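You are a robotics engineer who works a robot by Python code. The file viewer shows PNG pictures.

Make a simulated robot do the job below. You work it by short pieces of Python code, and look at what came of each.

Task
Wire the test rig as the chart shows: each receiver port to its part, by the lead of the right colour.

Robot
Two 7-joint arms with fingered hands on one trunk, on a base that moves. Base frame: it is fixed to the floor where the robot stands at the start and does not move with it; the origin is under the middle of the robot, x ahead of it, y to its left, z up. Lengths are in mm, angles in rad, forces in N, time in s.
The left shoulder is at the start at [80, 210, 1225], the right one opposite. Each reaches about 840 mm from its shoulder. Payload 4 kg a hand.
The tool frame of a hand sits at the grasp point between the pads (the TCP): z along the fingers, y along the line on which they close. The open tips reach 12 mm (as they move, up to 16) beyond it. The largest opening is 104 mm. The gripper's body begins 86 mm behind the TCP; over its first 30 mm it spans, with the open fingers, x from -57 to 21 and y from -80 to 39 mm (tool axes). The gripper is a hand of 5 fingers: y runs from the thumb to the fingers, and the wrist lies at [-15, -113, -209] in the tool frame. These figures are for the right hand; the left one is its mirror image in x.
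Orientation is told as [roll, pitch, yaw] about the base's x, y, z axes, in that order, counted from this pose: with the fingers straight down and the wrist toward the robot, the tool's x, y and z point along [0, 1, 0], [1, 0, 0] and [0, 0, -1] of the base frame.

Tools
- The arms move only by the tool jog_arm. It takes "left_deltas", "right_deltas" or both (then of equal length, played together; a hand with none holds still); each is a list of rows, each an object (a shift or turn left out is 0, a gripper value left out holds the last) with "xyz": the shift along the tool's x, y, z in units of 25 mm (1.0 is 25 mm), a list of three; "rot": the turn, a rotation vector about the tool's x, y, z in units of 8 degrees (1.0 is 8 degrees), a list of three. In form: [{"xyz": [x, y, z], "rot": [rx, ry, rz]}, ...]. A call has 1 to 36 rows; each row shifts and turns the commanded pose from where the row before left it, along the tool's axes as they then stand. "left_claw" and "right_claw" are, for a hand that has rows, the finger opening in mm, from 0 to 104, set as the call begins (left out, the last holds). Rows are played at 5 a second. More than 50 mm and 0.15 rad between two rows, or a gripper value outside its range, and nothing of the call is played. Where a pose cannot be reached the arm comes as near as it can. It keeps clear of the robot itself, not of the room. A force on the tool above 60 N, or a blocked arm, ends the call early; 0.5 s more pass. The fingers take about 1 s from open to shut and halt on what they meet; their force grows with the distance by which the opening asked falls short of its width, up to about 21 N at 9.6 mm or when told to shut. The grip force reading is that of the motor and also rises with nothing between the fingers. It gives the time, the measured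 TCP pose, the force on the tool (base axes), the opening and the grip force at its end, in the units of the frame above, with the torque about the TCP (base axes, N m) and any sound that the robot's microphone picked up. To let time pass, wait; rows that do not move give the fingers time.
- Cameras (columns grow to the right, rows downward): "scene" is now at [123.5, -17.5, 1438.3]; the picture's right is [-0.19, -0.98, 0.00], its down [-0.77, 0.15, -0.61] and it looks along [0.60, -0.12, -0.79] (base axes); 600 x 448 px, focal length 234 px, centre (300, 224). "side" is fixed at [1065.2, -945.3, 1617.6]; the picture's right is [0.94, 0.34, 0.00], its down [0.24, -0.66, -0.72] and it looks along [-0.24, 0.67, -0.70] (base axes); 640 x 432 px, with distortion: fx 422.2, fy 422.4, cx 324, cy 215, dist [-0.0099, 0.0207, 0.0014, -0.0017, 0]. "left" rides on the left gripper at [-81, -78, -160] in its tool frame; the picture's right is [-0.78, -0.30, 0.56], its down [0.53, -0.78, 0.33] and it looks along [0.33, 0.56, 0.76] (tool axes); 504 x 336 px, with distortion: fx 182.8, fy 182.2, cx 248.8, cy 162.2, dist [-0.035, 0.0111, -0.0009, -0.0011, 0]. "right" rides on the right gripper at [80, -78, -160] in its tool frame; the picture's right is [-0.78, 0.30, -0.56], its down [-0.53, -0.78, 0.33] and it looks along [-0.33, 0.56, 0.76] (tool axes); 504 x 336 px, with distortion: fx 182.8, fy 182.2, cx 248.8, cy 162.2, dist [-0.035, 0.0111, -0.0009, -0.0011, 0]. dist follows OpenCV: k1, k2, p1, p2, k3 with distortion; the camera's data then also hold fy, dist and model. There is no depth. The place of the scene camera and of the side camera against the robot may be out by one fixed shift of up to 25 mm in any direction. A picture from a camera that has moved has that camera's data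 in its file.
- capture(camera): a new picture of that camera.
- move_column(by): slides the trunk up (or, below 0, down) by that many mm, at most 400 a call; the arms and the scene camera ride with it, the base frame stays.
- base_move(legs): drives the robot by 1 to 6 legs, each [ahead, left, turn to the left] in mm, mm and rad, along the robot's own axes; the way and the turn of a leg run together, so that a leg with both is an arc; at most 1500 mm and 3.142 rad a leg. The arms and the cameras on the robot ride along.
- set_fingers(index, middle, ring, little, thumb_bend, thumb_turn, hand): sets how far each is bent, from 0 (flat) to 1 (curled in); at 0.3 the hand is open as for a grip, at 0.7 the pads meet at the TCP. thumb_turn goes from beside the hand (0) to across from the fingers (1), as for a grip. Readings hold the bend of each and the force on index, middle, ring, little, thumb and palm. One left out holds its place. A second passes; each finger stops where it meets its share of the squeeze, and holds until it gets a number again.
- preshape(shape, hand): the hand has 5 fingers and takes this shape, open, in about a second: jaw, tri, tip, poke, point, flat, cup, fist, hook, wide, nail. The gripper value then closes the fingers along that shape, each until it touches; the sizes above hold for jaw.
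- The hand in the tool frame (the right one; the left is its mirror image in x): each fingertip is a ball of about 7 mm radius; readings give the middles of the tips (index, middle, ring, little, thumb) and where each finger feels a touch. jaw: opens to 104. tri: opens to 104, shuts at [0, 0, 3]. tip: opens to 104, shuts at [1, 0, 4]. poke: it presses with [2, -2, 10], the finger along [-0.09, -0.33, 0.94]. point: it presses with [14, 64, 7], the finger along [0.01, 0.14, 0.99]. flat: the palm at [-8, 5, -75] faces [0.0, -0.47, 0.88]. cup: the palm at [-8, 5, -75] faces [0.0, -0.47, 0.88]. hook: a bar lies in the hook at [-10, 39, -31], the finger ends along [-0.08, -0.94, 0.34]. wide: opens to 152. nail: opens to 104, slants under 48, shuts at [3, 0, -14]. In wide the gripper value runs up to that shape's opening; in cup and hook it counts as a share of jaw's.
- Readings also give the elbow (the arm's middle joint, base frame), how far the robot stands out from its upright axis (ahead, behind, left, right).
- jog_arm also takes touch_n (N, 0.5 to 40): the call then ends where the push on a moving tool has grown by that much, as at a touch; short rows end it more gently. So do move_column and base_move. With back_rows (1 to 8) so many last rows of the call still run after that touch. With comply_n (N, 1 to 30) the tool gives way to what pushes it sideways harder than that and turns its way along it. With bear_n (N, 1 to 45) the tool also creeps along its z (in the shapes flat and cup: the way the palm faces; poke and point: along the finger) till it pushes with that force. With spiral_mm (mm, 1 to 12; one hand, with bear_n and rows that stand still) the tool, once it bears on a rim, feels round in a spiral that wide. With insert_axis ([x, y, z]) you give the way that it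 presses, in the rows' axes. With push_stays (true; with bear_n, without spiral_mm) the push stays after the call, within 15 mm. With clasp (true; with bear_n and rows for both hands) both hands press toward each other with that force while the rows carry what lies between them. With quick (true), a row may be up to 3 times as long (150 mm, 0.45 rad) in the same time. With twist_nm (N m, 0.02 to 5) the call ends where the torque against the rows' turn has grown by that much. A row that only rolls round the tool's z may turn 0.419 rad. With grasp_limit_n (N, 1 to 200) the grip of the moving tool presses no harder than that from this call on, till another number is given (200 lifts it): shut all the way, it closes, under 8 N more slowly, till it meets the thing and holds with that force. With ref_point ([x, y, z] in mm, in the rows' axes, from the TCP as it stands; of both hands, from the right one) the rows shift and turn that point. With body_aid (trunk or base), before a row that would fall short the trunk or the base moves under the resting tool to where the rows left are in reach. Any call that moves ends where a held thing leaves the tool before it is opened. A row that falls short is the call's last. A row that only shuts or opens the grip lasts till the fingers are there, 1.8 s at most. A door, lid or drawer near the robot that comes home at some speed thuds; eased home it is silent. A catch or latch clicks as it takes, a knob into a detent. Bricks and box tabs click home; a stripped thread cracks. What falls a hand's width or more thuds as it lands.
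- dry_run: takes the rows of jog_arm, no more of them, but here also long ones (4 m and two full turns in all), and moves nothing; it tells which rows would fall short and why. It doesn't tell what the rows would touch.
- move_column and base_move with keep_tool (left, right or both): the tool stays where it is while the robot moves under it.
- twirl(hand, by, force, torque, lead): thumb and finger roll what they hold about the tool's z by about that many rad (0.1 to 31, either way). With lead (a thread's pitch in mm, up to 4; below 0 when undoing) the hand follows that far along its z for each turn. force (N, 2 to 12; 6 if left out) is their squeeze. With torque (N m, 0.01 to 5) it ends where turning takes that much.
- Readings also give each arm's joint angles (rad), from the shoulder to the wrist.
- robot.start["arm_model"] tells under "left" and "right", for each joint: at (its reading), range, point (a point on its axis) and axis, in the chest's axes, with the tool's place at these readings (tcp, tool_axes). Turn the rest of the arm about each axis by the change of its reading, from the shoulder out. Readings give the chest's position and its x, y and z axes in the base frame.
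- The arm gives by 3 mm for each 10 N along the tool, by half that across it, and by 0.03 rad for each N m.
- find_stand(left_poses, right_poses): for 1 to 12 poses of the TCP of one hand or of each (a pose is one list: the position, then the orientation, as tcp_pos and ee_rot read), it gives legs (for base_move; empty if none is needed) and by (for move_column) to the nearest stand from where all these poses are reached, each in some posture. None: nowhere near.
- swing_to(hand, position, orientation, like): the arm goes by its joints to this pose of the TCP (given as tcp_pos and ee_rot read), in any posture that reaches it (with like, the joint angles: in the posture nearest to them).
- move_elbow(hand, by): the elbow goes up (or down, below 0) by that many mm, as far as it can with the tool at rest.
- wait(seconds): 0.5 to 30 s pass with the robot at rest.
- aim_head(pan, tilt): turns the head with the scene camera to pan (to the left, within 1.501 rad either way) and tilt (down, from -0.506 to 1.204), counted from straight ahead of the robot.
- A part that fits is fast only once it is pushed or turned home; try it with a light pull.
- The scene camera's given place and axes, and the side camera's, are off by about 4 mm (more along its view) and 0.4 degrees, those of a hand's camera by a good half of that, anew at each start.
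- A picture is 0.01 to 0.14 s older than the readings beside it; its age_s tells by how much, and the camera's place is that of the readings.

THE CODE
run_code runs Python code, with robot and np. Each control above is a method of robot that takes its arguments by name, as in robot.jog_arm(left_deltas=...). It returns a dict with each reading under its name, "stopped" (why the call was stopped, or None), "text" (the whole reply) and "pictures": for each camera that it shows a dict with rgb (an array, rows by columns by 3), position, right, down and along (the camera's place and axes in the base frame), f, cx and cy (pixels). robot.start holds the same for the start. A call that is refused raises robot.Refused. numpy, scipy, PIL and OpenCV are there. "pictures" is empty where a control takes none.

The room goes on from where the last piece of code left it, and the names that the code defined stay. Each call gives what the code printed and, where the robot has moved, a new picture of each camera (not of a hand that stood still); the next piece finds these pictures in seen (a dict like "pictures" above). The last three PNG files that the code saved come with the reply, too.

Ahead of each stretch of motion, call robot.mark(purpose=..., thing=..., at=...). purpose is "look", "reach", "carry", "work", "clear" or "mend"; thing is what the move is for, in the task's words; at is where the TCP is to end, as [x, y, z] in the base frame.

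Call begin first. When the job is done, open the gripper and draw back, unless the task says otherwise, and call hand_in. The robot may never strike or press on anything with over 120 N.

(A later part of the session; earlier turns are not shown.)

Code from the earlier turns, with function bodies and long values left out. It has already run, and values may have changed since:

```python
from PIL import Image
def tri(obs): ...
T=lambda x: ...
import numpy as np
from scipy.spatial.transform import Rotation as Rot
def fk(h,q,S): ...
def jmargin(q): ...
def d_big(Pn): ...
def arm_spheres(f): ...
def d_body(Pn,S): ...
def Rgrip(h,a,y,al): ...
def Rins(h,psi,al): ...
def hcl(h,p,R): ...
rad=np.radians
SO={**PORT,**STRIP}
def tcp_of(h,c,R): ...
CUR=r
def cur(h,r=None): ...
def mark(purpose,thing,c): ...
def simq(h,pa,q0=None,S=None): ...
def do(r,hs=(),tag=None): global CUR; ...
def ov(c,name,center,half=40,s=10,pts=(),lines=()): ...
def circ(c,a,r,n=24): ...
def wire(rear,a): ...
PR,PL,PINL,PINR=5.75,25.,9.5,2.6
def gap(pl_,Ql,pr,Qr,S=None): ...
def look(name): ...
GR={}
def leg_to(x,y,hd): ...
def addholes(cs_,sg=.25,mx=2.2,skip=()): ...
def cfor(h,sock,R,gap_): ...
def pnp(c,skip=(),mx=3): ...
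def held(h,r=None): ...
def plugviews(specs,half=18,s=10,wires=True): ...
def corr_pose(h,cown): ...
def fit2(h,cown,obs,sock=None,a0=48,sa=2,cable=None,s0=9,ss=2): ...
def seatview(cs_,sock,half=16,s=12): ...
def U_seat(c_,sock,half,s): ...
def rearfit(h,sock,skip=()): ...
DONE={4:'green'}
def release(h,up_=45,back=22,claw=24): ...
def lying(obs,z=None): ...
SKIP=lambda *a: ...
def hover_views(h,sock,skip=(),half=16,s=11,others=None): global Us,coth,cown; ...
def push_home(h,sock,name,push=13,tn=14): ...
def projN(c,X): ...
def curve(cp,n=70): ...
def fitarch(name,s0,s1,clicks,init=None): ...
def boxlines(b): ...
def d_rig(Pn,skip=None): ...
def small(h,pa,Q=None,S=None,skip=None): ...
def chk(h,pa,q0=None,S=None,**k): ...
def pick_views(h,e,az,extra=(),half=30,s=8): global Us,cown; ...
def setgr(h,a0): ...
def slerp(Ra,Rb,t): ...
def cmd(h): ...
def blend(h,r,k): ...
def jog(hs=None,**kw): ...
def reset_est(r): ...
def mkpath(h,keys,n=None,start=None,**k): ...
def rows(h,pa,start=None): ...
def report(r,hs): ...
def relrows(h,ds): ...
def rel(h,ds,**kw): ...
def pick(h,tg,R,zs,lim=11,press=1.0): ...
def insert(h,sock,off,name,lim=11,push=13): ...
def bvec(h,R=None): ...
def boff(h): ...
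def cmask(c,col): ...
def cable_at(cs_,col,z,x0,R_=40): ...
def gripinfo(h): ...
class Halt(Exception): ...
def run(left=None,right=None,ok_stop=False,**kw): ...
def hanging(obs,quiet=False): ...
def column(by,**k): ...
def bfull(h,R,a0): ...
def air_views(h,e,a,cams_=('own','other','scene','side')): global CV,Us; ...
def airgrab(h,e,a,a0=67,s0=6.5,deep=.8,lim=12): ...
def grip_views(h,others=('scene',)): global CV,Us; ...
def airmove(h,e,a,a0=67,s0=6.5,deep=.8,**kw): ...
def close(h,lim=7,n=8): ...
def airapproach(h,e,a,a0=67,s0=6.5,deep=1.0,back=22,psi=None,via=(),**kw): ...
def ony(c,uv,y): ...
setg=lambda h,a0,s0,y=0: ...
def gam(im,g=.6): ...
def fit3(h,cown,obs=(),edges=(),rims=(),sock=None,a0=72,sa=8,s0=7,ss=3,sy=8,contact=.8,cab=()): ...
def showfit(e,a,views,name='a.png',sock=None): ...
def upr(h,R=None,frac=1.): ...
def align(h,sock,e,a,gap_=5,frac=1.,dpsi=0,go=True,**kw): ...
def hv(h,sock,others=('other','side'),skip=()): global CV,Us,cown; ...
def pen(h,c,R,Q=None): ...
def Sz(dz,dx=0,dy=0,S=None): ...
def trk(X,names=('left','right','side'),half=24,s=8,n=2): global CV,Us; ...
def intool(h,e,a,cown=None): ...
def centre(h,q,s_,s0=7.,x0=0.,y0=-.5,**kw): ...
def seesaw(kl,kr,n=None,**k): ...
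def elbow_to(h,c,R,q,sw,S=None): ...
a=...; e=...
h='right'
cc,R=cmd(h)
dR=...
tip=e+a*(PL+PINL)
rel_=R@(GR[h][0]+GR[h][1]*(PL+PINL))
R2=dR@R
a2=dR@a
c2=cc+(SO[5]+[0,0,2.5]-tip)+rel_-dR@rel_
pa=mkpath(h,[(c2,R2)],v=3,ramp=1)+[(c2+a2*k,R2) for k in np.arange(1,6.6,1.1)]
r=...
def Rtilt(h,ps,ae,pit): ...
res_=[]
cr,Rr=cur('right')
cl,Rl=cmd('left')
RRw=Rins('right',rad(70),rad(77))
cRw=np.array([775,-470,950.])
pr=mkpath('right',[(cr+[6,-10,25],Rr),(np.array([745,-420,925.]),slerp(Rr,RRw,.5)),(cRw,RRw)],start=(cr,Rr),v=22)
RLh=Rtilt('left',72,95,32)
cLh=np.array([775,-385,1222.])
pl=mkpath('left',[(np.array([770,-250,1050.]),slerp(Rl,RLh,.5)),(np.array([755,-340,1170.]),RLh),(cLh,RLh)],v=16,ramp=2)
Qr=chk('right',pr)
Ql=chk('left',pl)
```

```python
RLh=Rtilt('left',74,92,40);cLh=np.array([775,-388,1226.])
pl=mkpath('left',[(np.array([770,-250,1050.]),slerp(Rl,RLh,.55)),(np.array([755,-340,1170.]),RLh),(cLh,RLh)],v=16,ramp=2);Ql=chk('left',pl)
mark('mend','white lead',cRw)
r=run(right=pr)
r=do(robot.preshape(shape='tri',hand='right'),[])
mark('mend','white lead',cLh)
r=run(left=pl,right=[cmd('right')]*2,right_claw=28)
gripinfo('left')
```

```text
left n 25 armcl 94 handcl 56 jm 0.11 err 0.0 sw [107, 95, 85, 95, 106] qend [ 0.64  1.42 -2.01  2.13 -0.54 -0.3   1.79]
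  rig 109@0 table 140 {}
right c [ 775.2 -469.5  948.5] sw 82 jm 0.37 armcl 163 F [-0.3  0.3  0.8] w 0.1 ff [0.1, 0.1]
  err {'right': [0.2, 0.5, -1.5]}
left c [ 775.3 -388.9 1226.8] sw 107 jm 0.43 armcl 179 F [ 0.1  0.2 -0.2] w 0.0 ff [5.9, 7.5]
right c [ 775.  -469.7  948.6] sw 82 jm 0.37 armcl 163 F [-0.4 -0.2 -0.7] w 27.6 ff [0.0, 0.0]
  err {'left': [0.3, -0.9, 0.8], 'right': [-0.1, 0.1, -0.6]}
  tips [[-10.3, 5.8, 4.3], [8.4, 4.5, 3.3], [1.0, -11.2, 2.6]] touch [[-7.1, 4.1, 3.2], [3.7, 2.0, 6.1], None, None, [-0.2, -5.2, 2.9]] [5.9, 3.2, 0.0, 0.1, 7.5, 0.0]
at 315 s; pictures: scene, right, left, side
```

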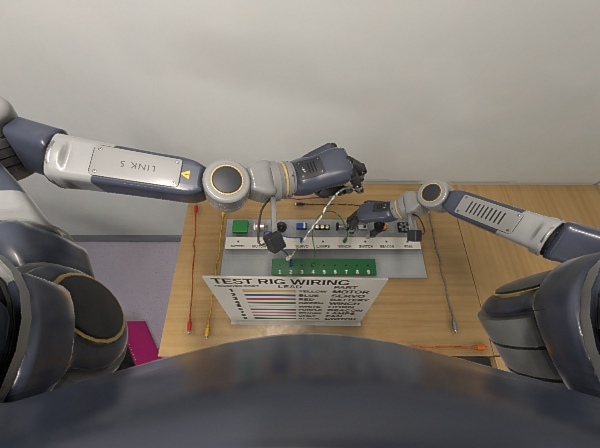

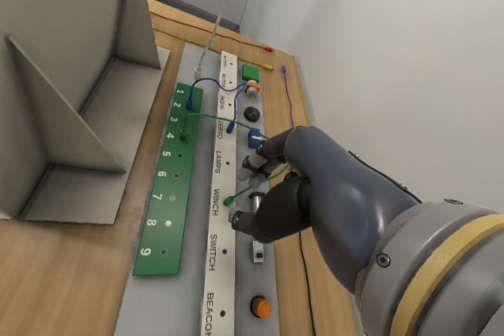

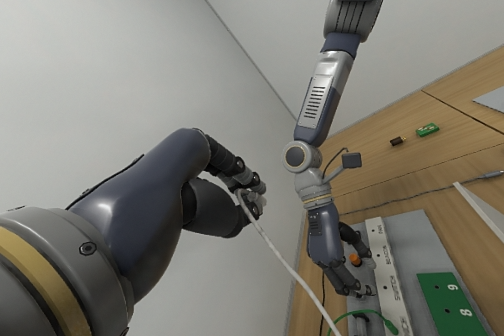

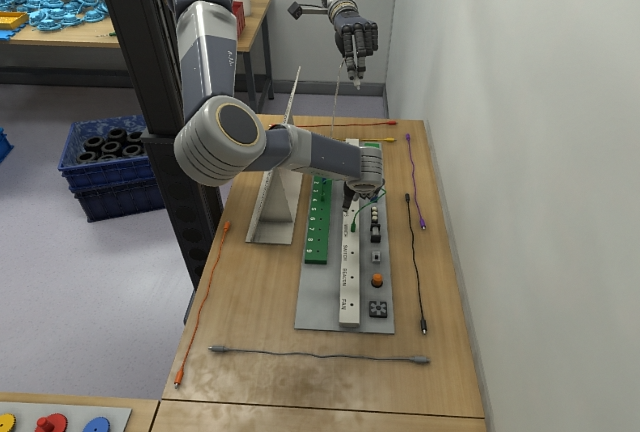

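```python
import time
X,rs_=tri([(seen['right'],(198,73)),(seen['scene'],(288,258))]);X=T(X);print(X,rs_)
trk([725,-290,890],names=('right','scene','left'),half=40,s=4,n=4)
```

```text
[ 702.66 -245.85  907.76] [7.4, 7.4]
at 318 s; pictures: a.png
```

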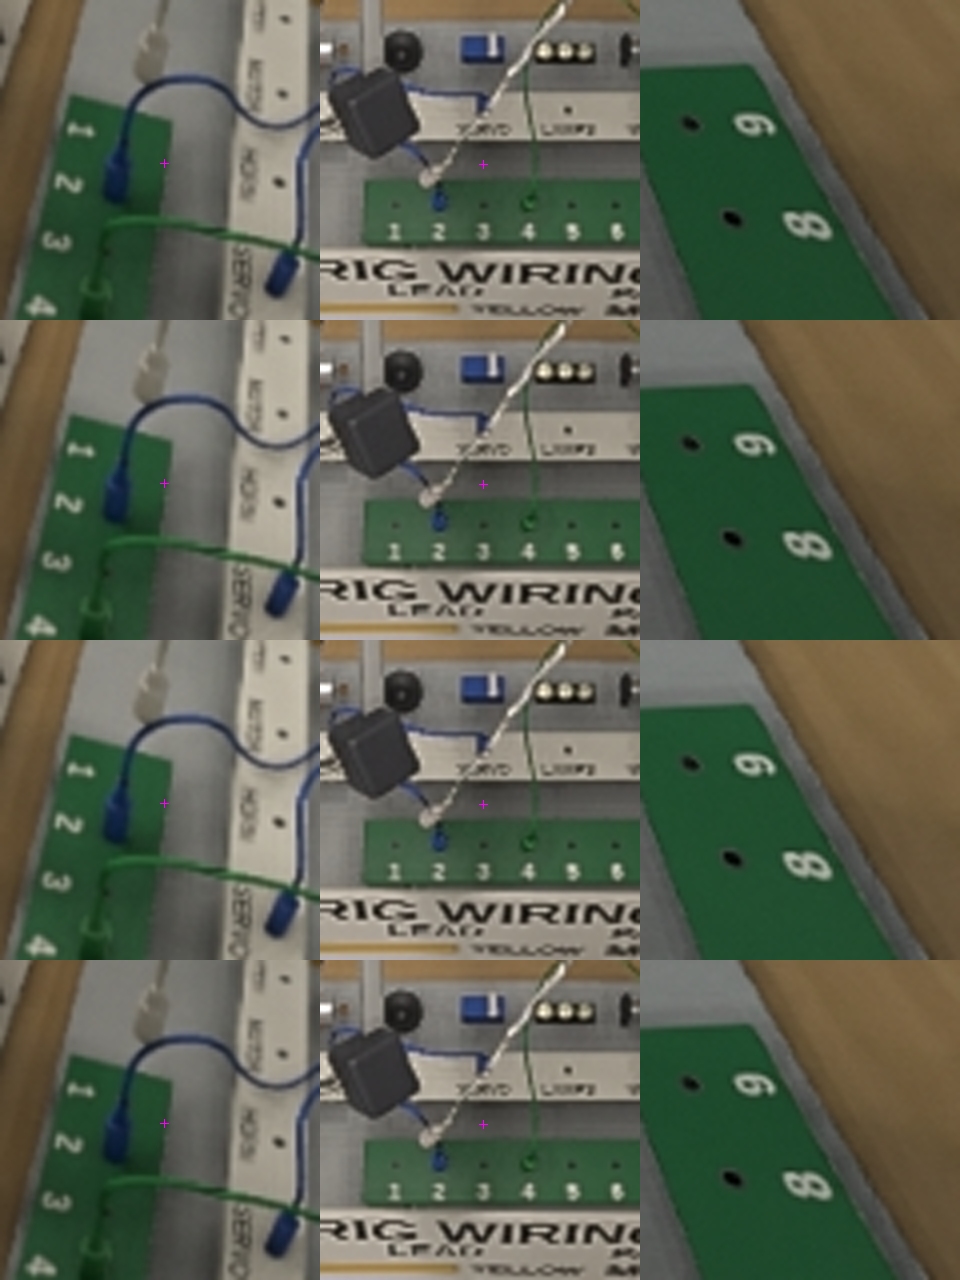

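```python
ims=[]
for k in range(3):
    CV=[look(n_) for n_ in ('right','scene')];o=[ov(c_,None,[720,-270,890],28,7,pts=[[720,-270,890]]) for c_ in CV];Us=[x[1] for x in o];ims.append(np.hstack([x[0] for x in o]))
    if k<2: r=robot.wait(seconds=.5 if k==0 else .8)
Image.fromarray(np.vstack(ims)).save('a.png')
```

```text
at 320 s; pictures: scene, side, a.png
```

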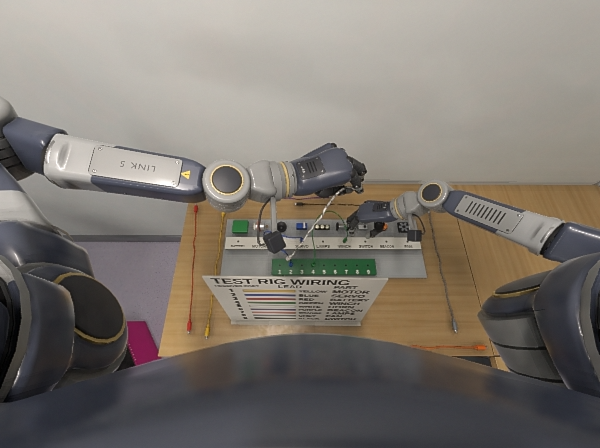

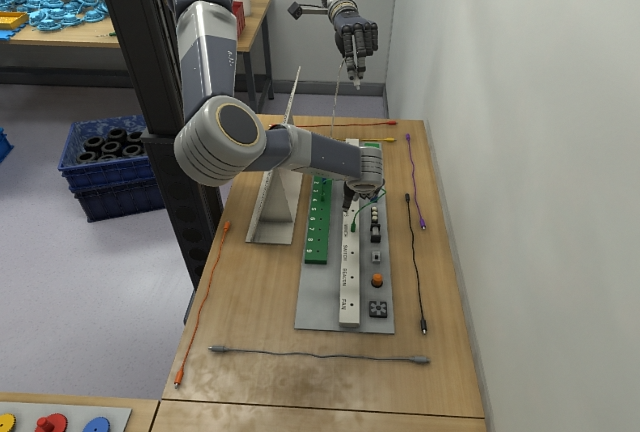

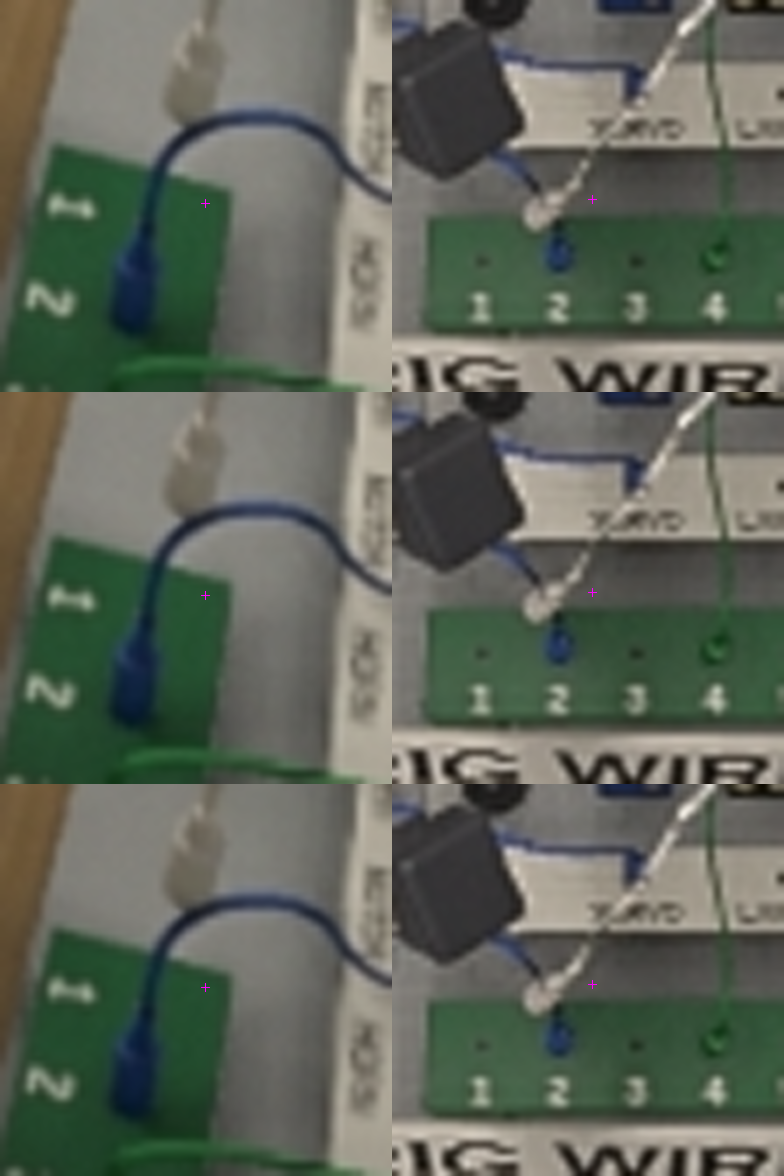

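```python
CV=[pnp(look('right'),skip=SKIP()),pnp(look('scene'),skip=SKIP())]
o=[ov(c_,None,[716,-243,895],12,18) for c_ in CV];Us=[x[1] for x in o];Image.fromarray(np.hstack([x[0] for x in o])).save('a.png')
```

```text
right holes 10 shift [-0.9  0.6 -0.7] [ 4.3  0.5 -1.2] rms 0.1
scene holes 11 shift [-0.  -0.   0.1] [-0.1 -0.4 -0.7] rms 0.03
at 320 s; pictures: a.png
```

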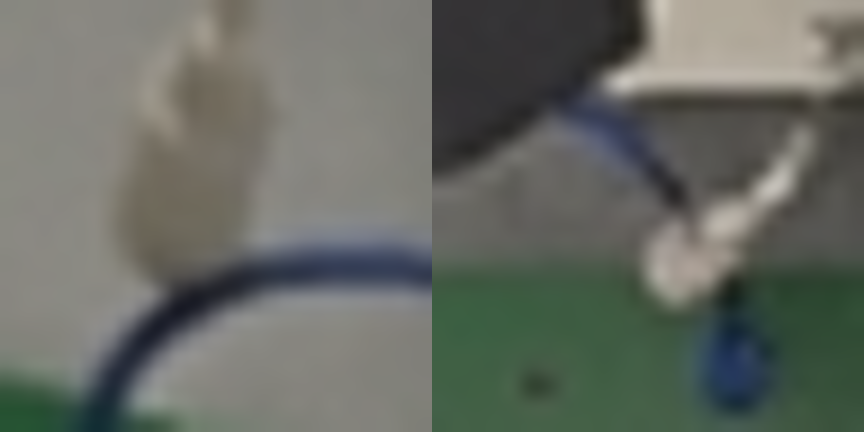

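```python
e,a=hanging([(CV[0],Us[0](207,100),Us[0](178,235),.4),(CV[1],Us[1](276,243),Us[1](243,272),.4)]);print(e+a*(PL+PINL))
for ps in (60,72,84,96):
    y=Rins('right',rad(ps),0)[:,1];R2=Rgrip('right',a,y,rad(76));b=bfull('right',R2,76);tg=e+a*6.5
    pa=mkpath('right',[(tg-b*50+[0,-40,70],R2),(tg-b*22+[0,0,14],R2),(tg,R2)],v=20);Q=chk('right',pa);print(ps,gap([cur('left')],[np.array(CUR['left_joint angles'])],pa,Q))
```

```text
rear [ 712.  -252.   915.9] a [-0.02  0.36 -0.93] res [-0.4 -0.4 -0.3  0.6  0.7 -1.  -1.1 -0.3 -0.   0.4]
[ 711.23 -239.5   883.75]
right n 15 armcl 2 handcl -7 jm 0.24 err 0.0 sw [76, 69, 70, 70, 70] qend [ 1.23  0.59 -2.33  1.42  1.95 -0.4  -1.19]
  rig 65@14 table 111 {'blue': '19@14'}
60 91
right n 16 armcl 22 handcl 4 jm 0.37 err 0.0 sw [81, 75, 71, 71, 71, 71] qend [ 1.09  0.6  -2.2   1.35  1.99 -0.57 -1.34]
  rig 65@15 table 111 {'blue': '20@15'}
72 81
right n 16 armcl 42 handcl 19 jm 0.38 err 0.0 sw [81, 76, 73, 74, 74, 74] qend [ 0.92  0.63 -2.08  1.28  2.02 -0.71 -1.48]
  rig 65@15 table 111 {'blue': '21@15'}
84 71
right n 17 armcl 61 handcl 37 jm 0.38 err 0.0 sw [80, 77, 77, 78, 78, 78] qend [ 0.76  0.67 -1.99  1.21  2.04 -0.83 -1.6 ]
  rig 66@16 table 111 {'blue': '22@16'}
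96 64
at 320 s; pictures: none, as the robot has not moved
```

```python
y=Rins('right',rad(84),0)[:,1];R2=Rgrip('right',a,y,rad(76));b=bfull('right',R2,76);tg=e+a*6.5
mark('mend','white lead',tg)
r=airapproach('right',e,a,a0=76,psi=84,deep=.3,via=[(tg-b*48+[0,-30,45],R2)])
air_views('right',e,a,('own','scene','side','other'));print(np.array(CUR['right_fingertips'])[[0,1,4]])
```

```text
right n 18 armcl 42 handcl 19 jm 0.38 err 0.0 sw [77, 73, 72, 74, 73, 74] qend [ 0.92  0.63 -2.08  1.28  2.02 -0.71 -1.48]
  rig 65@17 table 111 {'blue': '20@15'}
  gap 84
right c [ 712.7 -250.7  909.4] sw 75 jm 0.46 armcl 40 F [-0.3  0.6  0.1] w 27.6 ff [0.0, 0.0]
  err {'right': [1.2, -0.6, -0.3]}
[[  9.1  22.2   3.8]
 [ -8.8  20.8   4.7]
 [ -0.5 -21.8   3.4]]
at 324 s; pictures: scene, right, side, a.png
```

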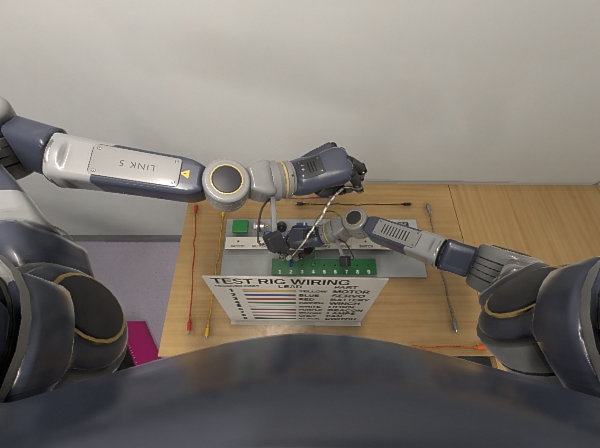

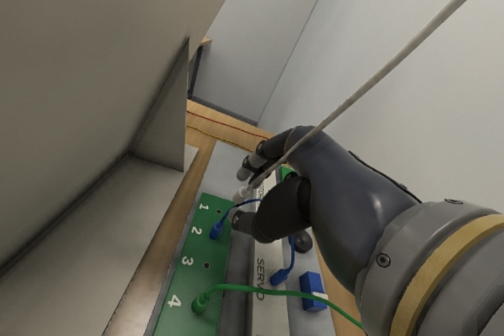

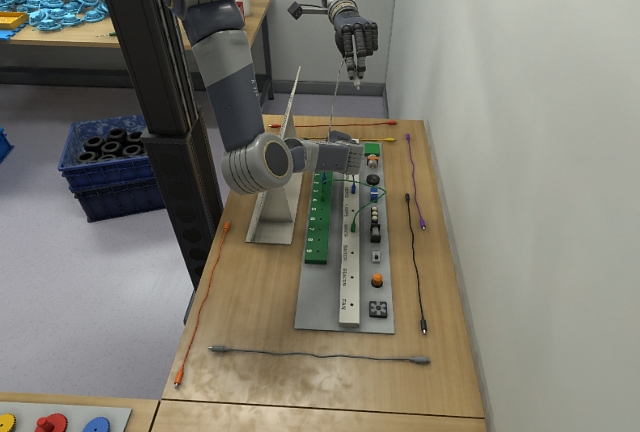

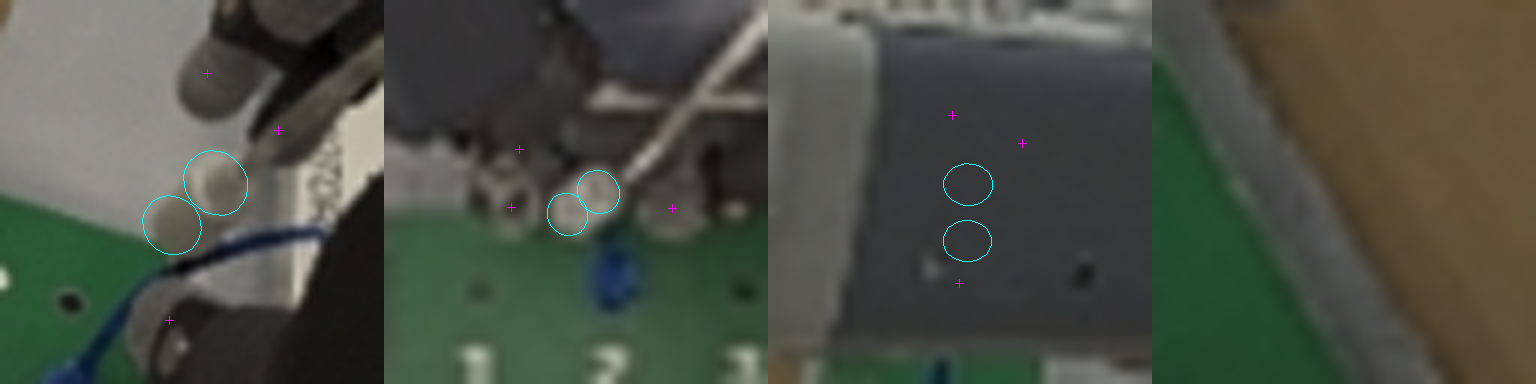

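```python
e2,a2=hanging([(CV[0],Us[0](218,186),Us[0](174,227),.3),(CV[1],Us[1](216,195),Us[1](183,216),.6)])
q,s_=intool('right',e2,a2)
if abs(q[0])>1.6 or abs(s_-7)>2.5: centre('right',q,s_)
r=close('right',7)
cR=look('right');cc,R=cur('right');im,U=ov(cR,'c.png',cc,20,12);Us=[U]
```

```text
rear [ 712.5 -252.4  915.6] a [-0.02  0.37 -0.93] res [-0.1 -0.  -0.1 -0.  -0.1 -0.7  0.1 -0.5 -0.   0.4]
  axis at fingertip level: xy [0.9 0.6] s 6.3 alpha 76 ay 1
right c [ 712.7 -250.7  909.5] sw 75 jm 0.46 armcl 41 F [ 0.3  0.5 -0.3] w 0.5 ff [6.6, 5.9]
  tips [[9.2, 8.7, 5.8], [-8.8, 5.1, 3.3], [-1.3, -9.5, 3.2]] touch [[5.4, 5.5, 3.7], [-3.0, 4.6, 8.2], None, None, [0.5, -4.9, 3.9]] [6.6, 3.1, 0.0, 0.1, 5.9, 0.0]
at 326 s; pictures: scene, right, side, c.png
```

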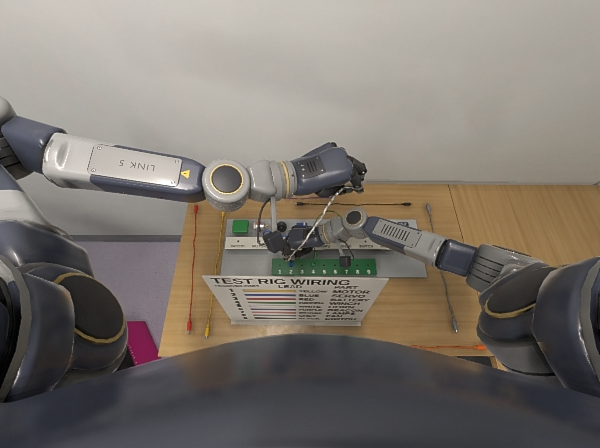

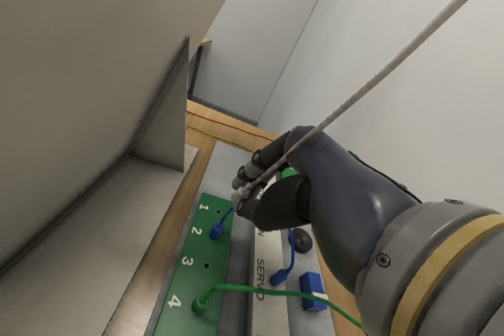

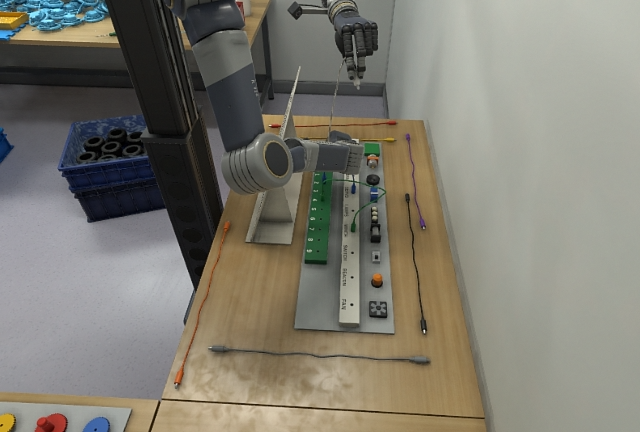

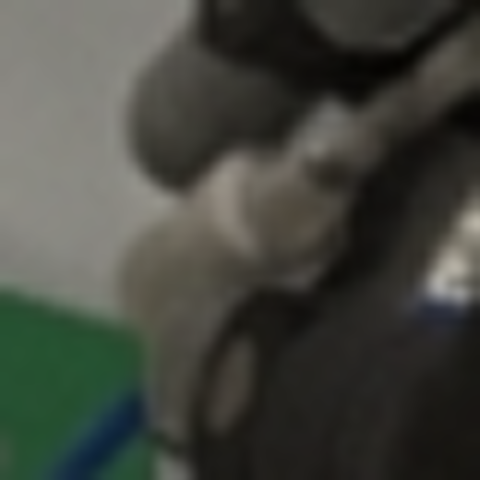

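```python
e,a=fit3('right',cR,obs=[(cR,Us[0](282,214),0,.4)],edges=[(cR,Us[0](210,175),.3),(cR,Us[0](150,228),.3)],rims=[(cR,Us[0](119,285),PL,.4)],cab=[(cR,Us[0](345,160),.5)],a0=78,sa=4,s0=6.5,ss=1.5,sy=4)
cl,Rl=cmd('left');cr,Rr=cmd('right')
RR=upr('right',Rins('right',rad(82),rad(78)),.8);c5=cfor('right',5,RR,8);RLh=Rins('left',rad(68),rad(80))
pl=mkpath('left',[(np.array([790,-290,1190.]),Rl),(np.array([815,-195,1060.]),slerp(Rl,RLh,.55)),(np.array([790,-196,935.]),RLh)],v=22)
pr=[(cr,Rr)]*2+mkpath('right',[(cr+[10,-12,30],Rr),(np.array([722,-335,945.]),slerp(Rr,RR,.7)),(c5+[4,-8,50],RR),(c5,RR)],n=len(pl)-2)
Ql=chk('left',pl);Qr=chk('right',pr);g=gap(pl,Ql,pr,Qr);print(g,[int(np.linalg.norm(a_[0]-b_[0])) for a_,b_ in zip(pl,pr)][::2])
```

```text
right alpha 79.5 ay 0.8 s 7.9 rear(tool) [ 2.5  0.8 -4.1] a [-0.08  0.38 -0.92] tip-hole  sd [0.5 0.9 1. ] 
  res [-0.9 -0.7  0.6 -0.  -0.1 -0.3  1.1 -0.7  0.6  0.9  0.4  0.2]
left n 21 armcl 131 handcl 67 jm 0.11 err 0.0 sw [105, 87, 79, 91, 106, 119] qend [ 0.68  1.3  -2.46  1.54 -0.74  0.17  2.01]
  rig 109@20 table 140 {}
right n 21 armcl 42 handcl -1 jm 0.16 err 0.0 sw [74, 75, 84, 96, 98, 95] qend [ 0.94  0.9  -2.39  1.41  1.75 -0.44 -1.08]
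  rig 13@20 table 62 {'green': '0@20', 'blue': '20@0'}
101 [348, 324, 276, 248, 228, 223, 229, 238, 230, 216, 206]
at 326 s; pictures: none, as the robot has not moved
```

```python
mark('carry','white lead to port 5',c5)
r=run(left=pl,right=pr,grasp_limit_n=12,left_claw=0,right_claw=0)
gripinfo('left');gripinfo('right')
hv('right',5,others=('other','side','scene'),skip=('HORN','LAMPS'))
```

```text
left c [ 789.6 -194.9  935. ] sw 121 jm 0.09 armcl 129 F [ 0.2 -0.8 -0.3] w 0.0 ff [6.5, 6.8]
right c [ 705.8 -367.9  857.2] sw 96 jm 0.16 armcl 59 F [-0.1  0.3 -0.6] w 0.0 ff [8.3, 8.7]
  err {'left': [-0.4, 1.1, 0.0], 'right': [-0.3, 0.4, -0.3]}
  tips [[-10.3, 5.8, 4.3], [8.4, 4.5, 3.3], [2.4, -10.4, 1.5]] touch [[-6.9, 3.7, 4.3], [3.9, 2.7, 4.7], None, None, [0.2, -5.0, 3.0]] [6.5, 4.0, 0.1, 0.0, 6.8, 0.2]
  tips [[9.2, 8.7, 5.8], [-9.0, 4.2, 2.7], [-2.1, -9.3, 3.0]] touch [[6.0, 5.9, 5.2], [-4.8, 2.9, 6.6], None, None, [0.0, -3.6, 4.3]] [8.3, 3.4, 0.0, 0.1, 8.7, 0.0]
right holes 5 shift [-0.9  0.2 -1.9] [ 4.2  0.6 -2.9] rms 0.04
left holes 4 shift [ 0.1  0.2 -0.9] [-3.   4.5  3.7] rms 0.48
side holes 8 shift [-0.5  1.  -0.4] [ 0.4 -0.4 -0.1] rms 0.13
scene holes 5 shift [ 0.1 -0.2 -0.5] [0.  0.2 0.7] rms 0.84
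[8.3, 3.4, 0.0, 0.1, 8.7, 0.0] [[9.2, 8.7, 5.8], [-9.0, 4.2, 2.7], [-2.1, -9.3, 3.0]] pred tip-hole [-1.3 -0.2  5.5] a [-0.01  0.   -1.  ]
at 331 s; pictures: scene, right, left, side, a.png
```

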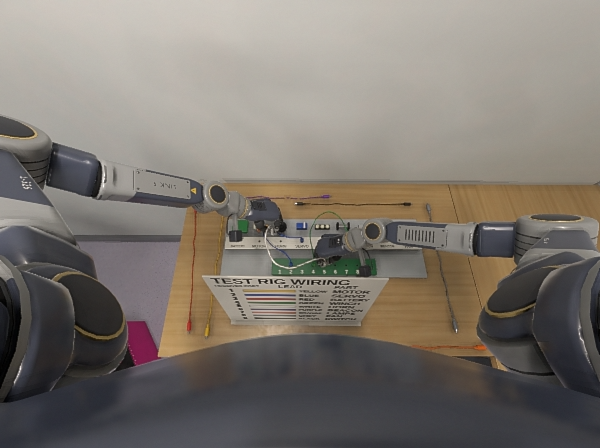

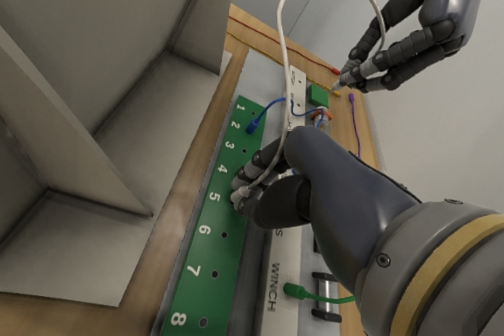

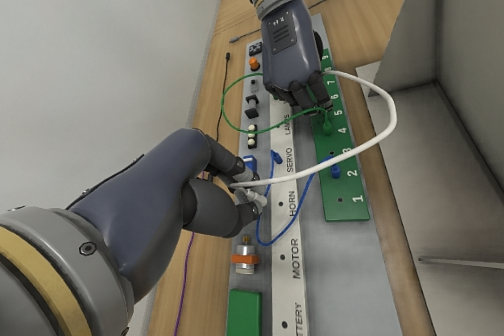

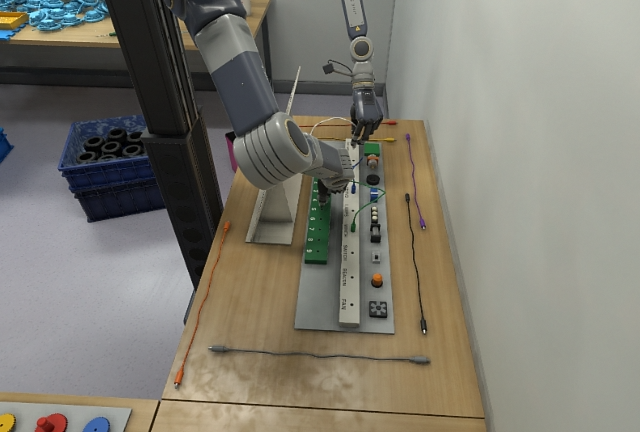

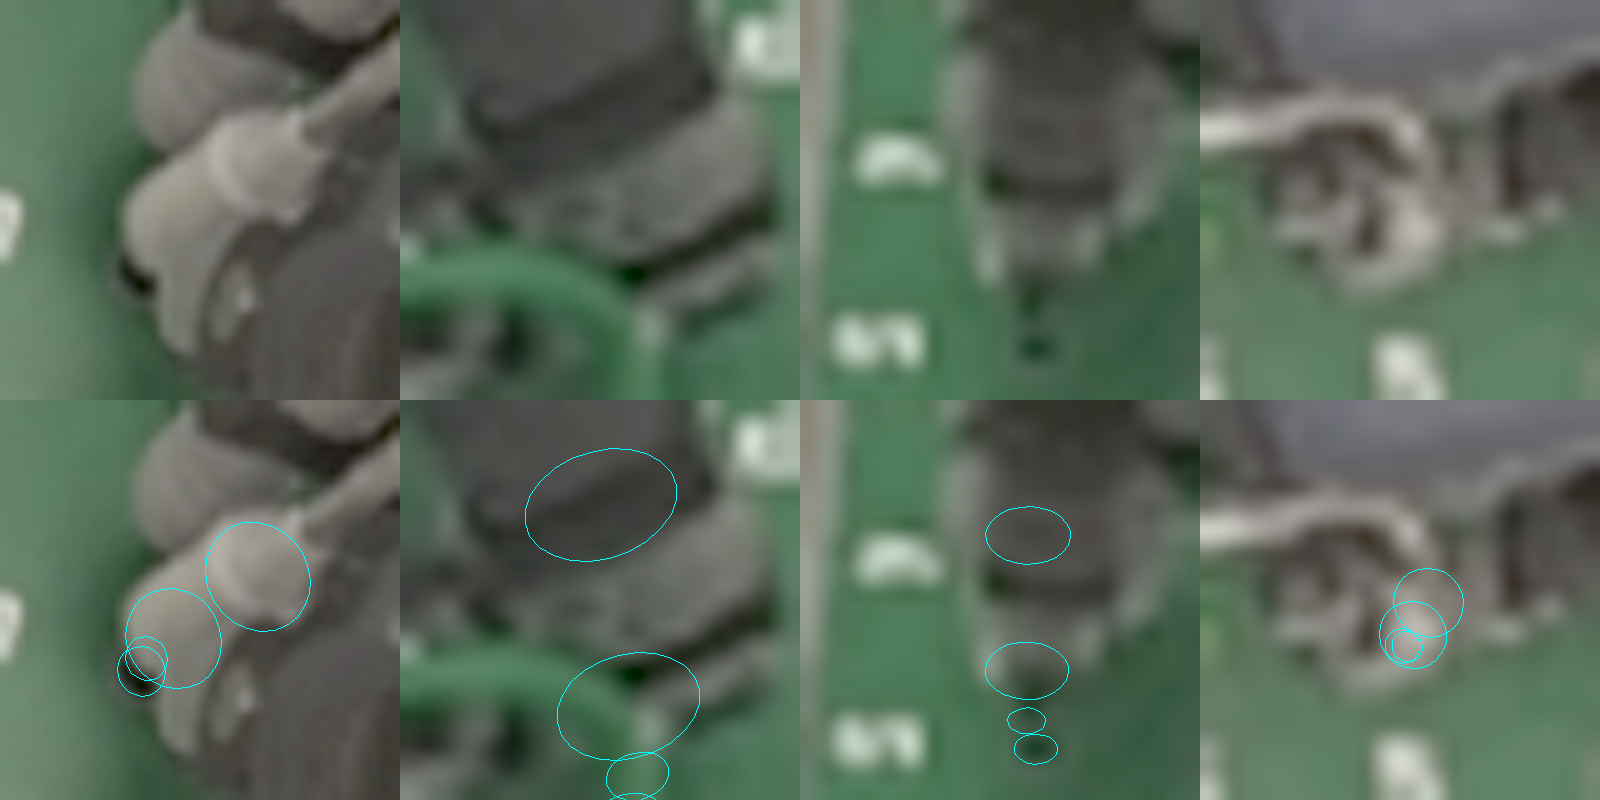

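```python
e,a=fit3('right',cown,obs=[(CV[0],Us[0](259,164),0,.3)],edges=[(CV[0],Us[0](165,167),.3),(CV[0],Us[0](198,146),.3),(CV[2],Us[2](178,258),.5)],rims=[(CV[0],Us[0](122,220),PL,.3)],cab=[(CV[0],Us[0](305,130),.5),(CV[2],Us[2](232,303),.4)],sock=5,a0=79.5,sa=3,s0=7.5,ss=1.2,sy=4)
off=e+a*(PL+PINL)-SO[5]
def insert2(h,sock,off,name,lim=12,push=13):
    mark('work',name+' lead into %s'%(('port %d'%sock) if isinstance(sock,int) else sock),SO[sock]+[0,0,14])
    off=np.array(off,float);n=max(2,int(np.ceil(np.linalg.norm(off[:2])/1.5)));d1=max(off[2]-3.5,0)
    d2=off[2]-d1+4.5;m=int(np.ceil(d2/1.));cc,R=cmd(h)
    r=jog(hs=(),**{h+'_deltas':relrows(h,[[-off[0]/n,-off[1]/n,-d1/n]]*n+[[0,0,-d2/m]]*m)},touch_n=3.5,grasp_limit_n=lim)
    c2,_=cur(h);depth=cc[2]-c2[2]-off[2];F=T(r[h+'_ft_force']);print('stage 1: stopped',r['stopped'],'depth %.1f'%depth,'F',F.round(1),r[h+'_finger forces'][::4])
    if r['stopped'] and (depth<2.8 or 'touch' not in r['stopped']): return False
    ex=max(0,4.5-depth);n=int(np.ceil(push+ex));lat=np.r_[F[:2]*.3,0] if np.linalg.norm(F[:2])>1.5 else np.zeros(3)
    r=rel(h,[lat/2+[0,0,-(push+ex)/n]]*2+[[0,0,-(push+ex)/n]]*(n-2)+[[0,0,0]]*2,touch_n=14)
    ok='snap' in r['text']
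    if ok: DONE[sock]=name
    print('SNAP' if ok else 'no snap');return ok
if np.linalg.norm(off[:2])<4: ok=insert2('right',5,off,'white')
gripinfo('right')
Image.fromarray(gam(seatview([look('right'),look('left'),look('side')],5))).save('a.png')
```

```text
right alpha 80.3 ay -0.4 s 7.4 rear(tool) [ 2.6  2.2 -3.6] a [-0.02 -0.02 -1.  ] tip-hole [-1.8  0.5  5. ] sd [0.4 0.9 0.9] 
  res [-0.   0.3  0.6 -1.   0.5 -0.1  1.1  0.4  1.   0.3  0.7 -0.1  0.3 -0.1]
stage 1: stopped None depth 5.2 F [ 0.4 -1.4  2.3] [8.5, 8.8]
right c [ 706.2 -367.8  843.5] sw 93 jm 0.18 armcl 58 F [-0.4 -1.1  2.5] w 0.0 ff [11.9, 13.5]
NOTE ['stopped in row 11 (right hand): touch']
no snap
  tips [[11.6, 9.0, 5.9], [-9.6, 1.0, 1.1], [-3.0, -4.5, 2.3]] touch [[8.0, 6.8, 3.9], None, None, None, [-2.6, -0.4, 3.1]] [11.9, 0.0, 0.1, 0.0, 13.5, 0.0]
at 336 s; pictures: scene, right, side, a.png
```

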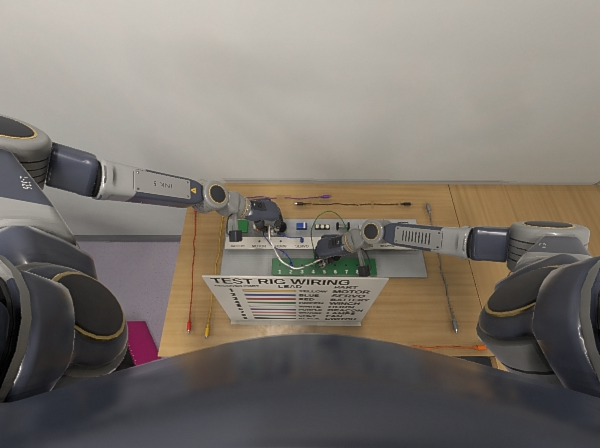

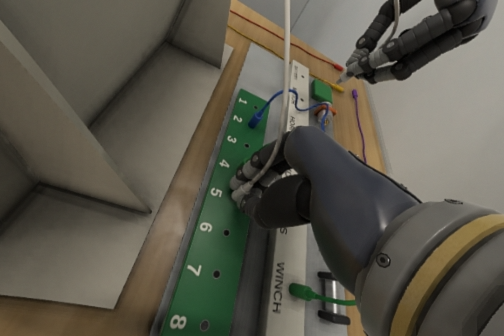

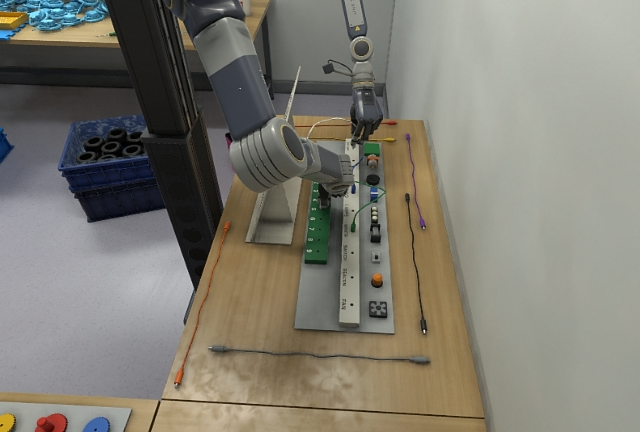

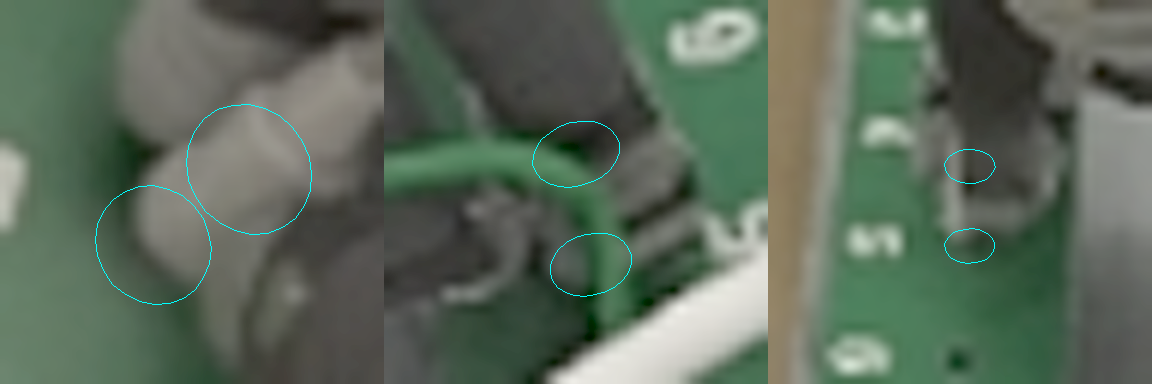

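```python
hv('right',5,others=('other','side','scene'),skip=('HORN','LAMPS'))
```

```text
right holes 6 shift [-1.8  0.3 -0.3] [ 3.4  0.6 -3. ] rms 0.12
left holes 3 shift [ 0.7 -0.9 -1.1] [-0.9  0.5 -0.3] rms 0.02
side holes 9 shift [-0.8  1.5 -0.4] [ 0.9 -0.8 -0.3] rms 0.62
scene holes 4 shift [-0.1 -0.   0.4] [ 0.1 -0.3  0.8] rms 0.98
[11.9, 0.0, 0.1, 0.0, 13.5, 0.0] [[11.6, 9.0, 5.9], [-9.6, 1.0, 1.1], [-3.0, -4.5, 2.3]] pred tip-hole [-2.4  0.8 -7.1] a [-0.03 -0.02 -1.  ]
at 336 s; pictures: a.png
```

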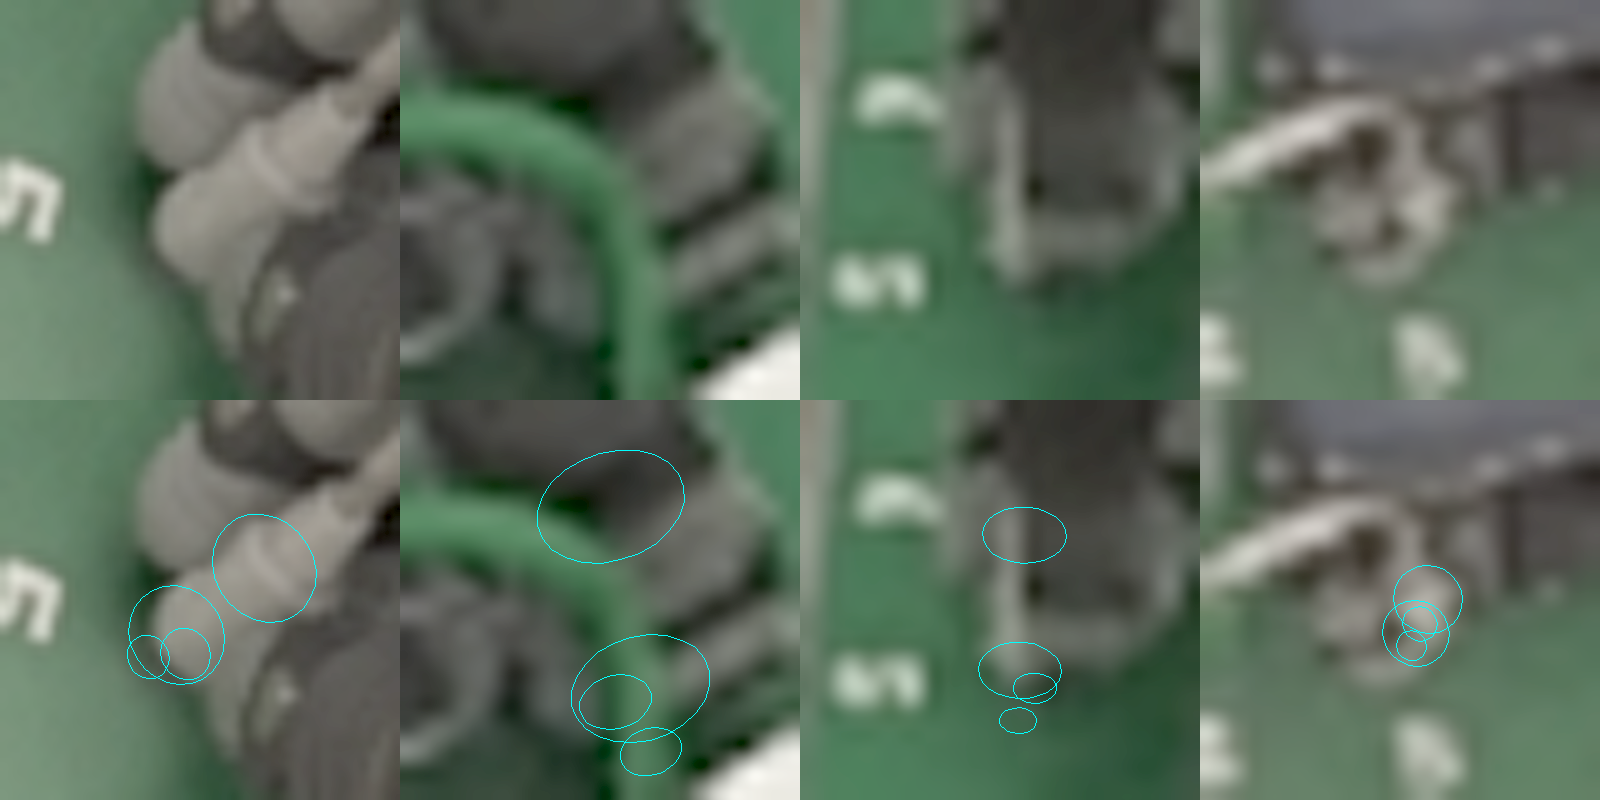

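```python
e,a=fit3('right',cown,edges=[(CV[0],Us[0](200,182),.3),(CV[0],Us[0](232,148),.3),(CV[2],Us[2](193,150),.5),(CV[2],Us[2](192,240),.5)],rims=[(CV[0],Us[0](156,228),PL,.3),(CV[0],Us[0](172,200),PL,.3),(CV[0],Us[0](198,282),PL,.3),(CV[0],Us[0](245,145),0,.4),(CV[0],Us[0](266,185),0,.4),(CV[0],Us[0](298,208),0,.4),(CV[2],Us[2](218,281),PL,.6)],cab=[(CV[0],Us[0](345,105),.6)],sock=5,a0=79.5,sa=6,s0=10,ss=4,sy=6)
showfit(e,a,[(CV[0],20,10),(CV[2],10,20),(CV[3],10,20)],'a.png',5)
```

```text
right alpha 78.8 ay -4.5 s 9.3 rear(tool) [ 0.5  4.5 -5.6] a [-0.01 -0.09 -1.  ] tip-hole [ 0.9  0.2 -5.4] sd [0.5 0.6 1.4] 
  res [-2.3 -1.9  0.9  0.9 -0.5  1.2  0.3 -0.8  0.2 -0.7  0.6 -0.1  5.4 -1.2 -0.2 -0.1 -0.7]
at 336 s; pictures: a.png
```

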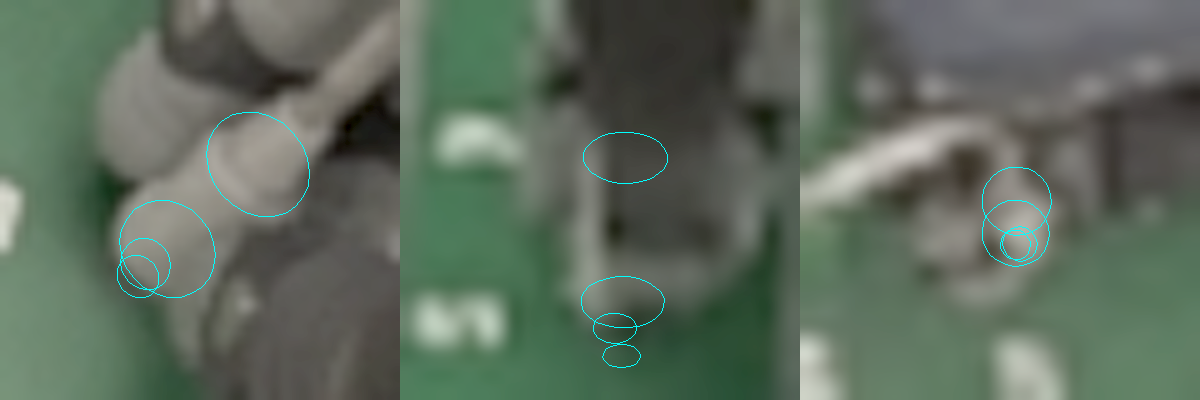

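```python
mark('work','white lead into port 5',SO[5]+[0,0,14])
r=rel('right',[[0,-.5,-.3]]*3+[[0,0,-.8]]*14+[[0,0,0]]*2,touch_n=19)
ok='snap' in r['text'];print(ok)
if ok: DONE[5]='white'
gripinfo('right')
Image.fromarray(gam(seatview([look('right'),look('left'),look('side')],5))).save('a.png')
```

```text
right c [ 707.2 -369.4  836.3] sw 91 jm 0.2 armcl 58 F [-3.3 -3.2 16.6] w 0.0 ff [13.4, 16.6]
False
  tips [[11.0, 7.8, 4.7], [-9.6, 1.0, 1.1], [-3.0, -4.5, 2.3]] touch [[8.3, 6.5, 2.8], None, None, None, [-2.2, -0.4, 3.5]] [13.4, 0.0, 0.0, 0.1, 16.6, 0.1]
at 340 s; pictures: scene, right, side, a.png
```

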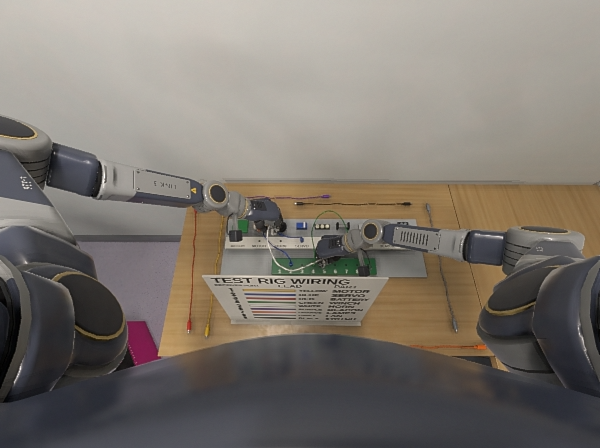

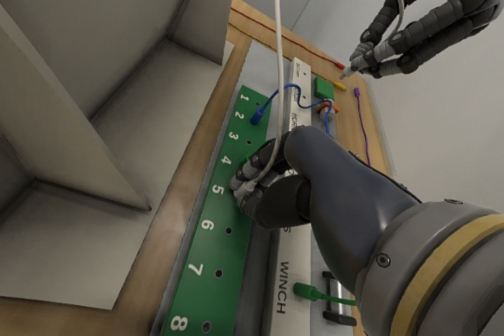

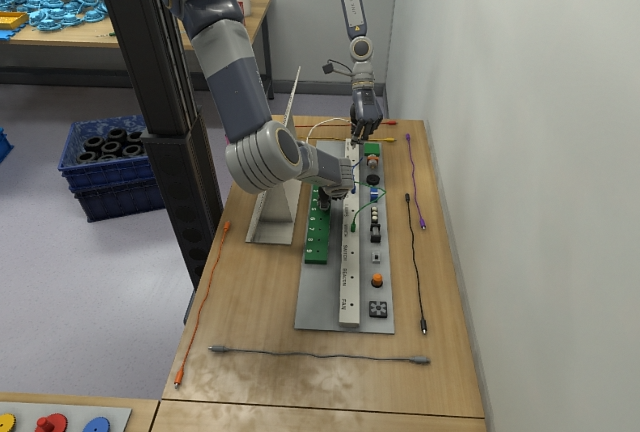

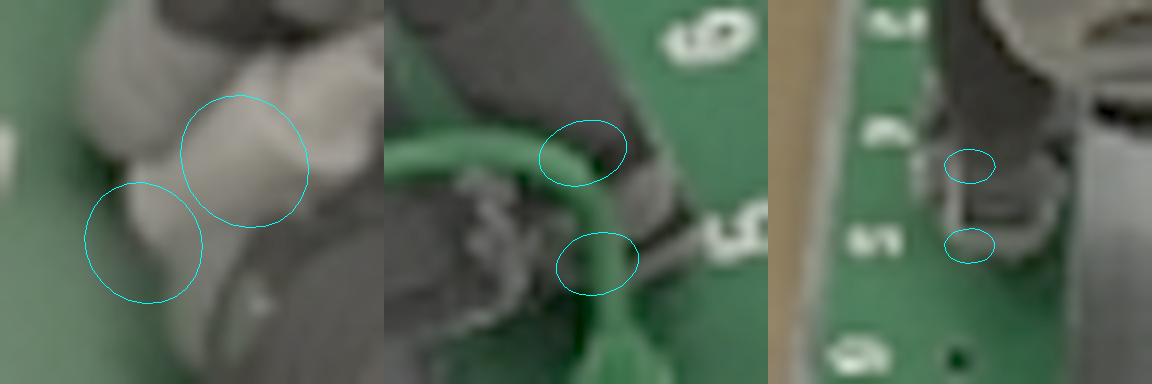

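```python
hv('right',5,others=('other','side','scene'),skip=('HORN','LAMPS'))
L_=wire(SO[5]+[0,0,PL],[0,0,-1])[:2]+[circ(SO[5],[0,0,1],3)]
Image.fromarray(np.vstack([np.hstack([gam(ov(c_,None,SO[5]+[0,0,15],hf,s_,lines=l)[0]) for c_,hf,s_ in zip(CV,(25,20,20,20),(8,10,10,10))]) for l in ([],L_)])).save('b.png')
```

```text
right holes 6 shift [-1.2 -0.3 -1.3] [ 6.9  1.  -3.6] rms 0.08
left holes 2 shift [-0.2 -0.6 -1. ] [-0.2  0.1  1.3] rms 0.03
side holes 7 shift [-0.4  0.8 -0.2] [ 0.3 -0.4 -0.5] rms 0.06
scene holes 3 shift [-0.2 -0.1  0.2] [ 0.3 -0.3 -0.6] rms 0.11
[13.4, 0.0, 0.0, 0.1, 16.6, 0.1] [[11.0, 7.8, 4.7], [-9.6, 1.0, 1.1], [-3.0, -4.5, 2.3]] pred tip-hole [  2.6  -2.5 -13.9] a [-0.01 -0.09 -1.  ]
at 340 s; pictures: a.png, b.png
```

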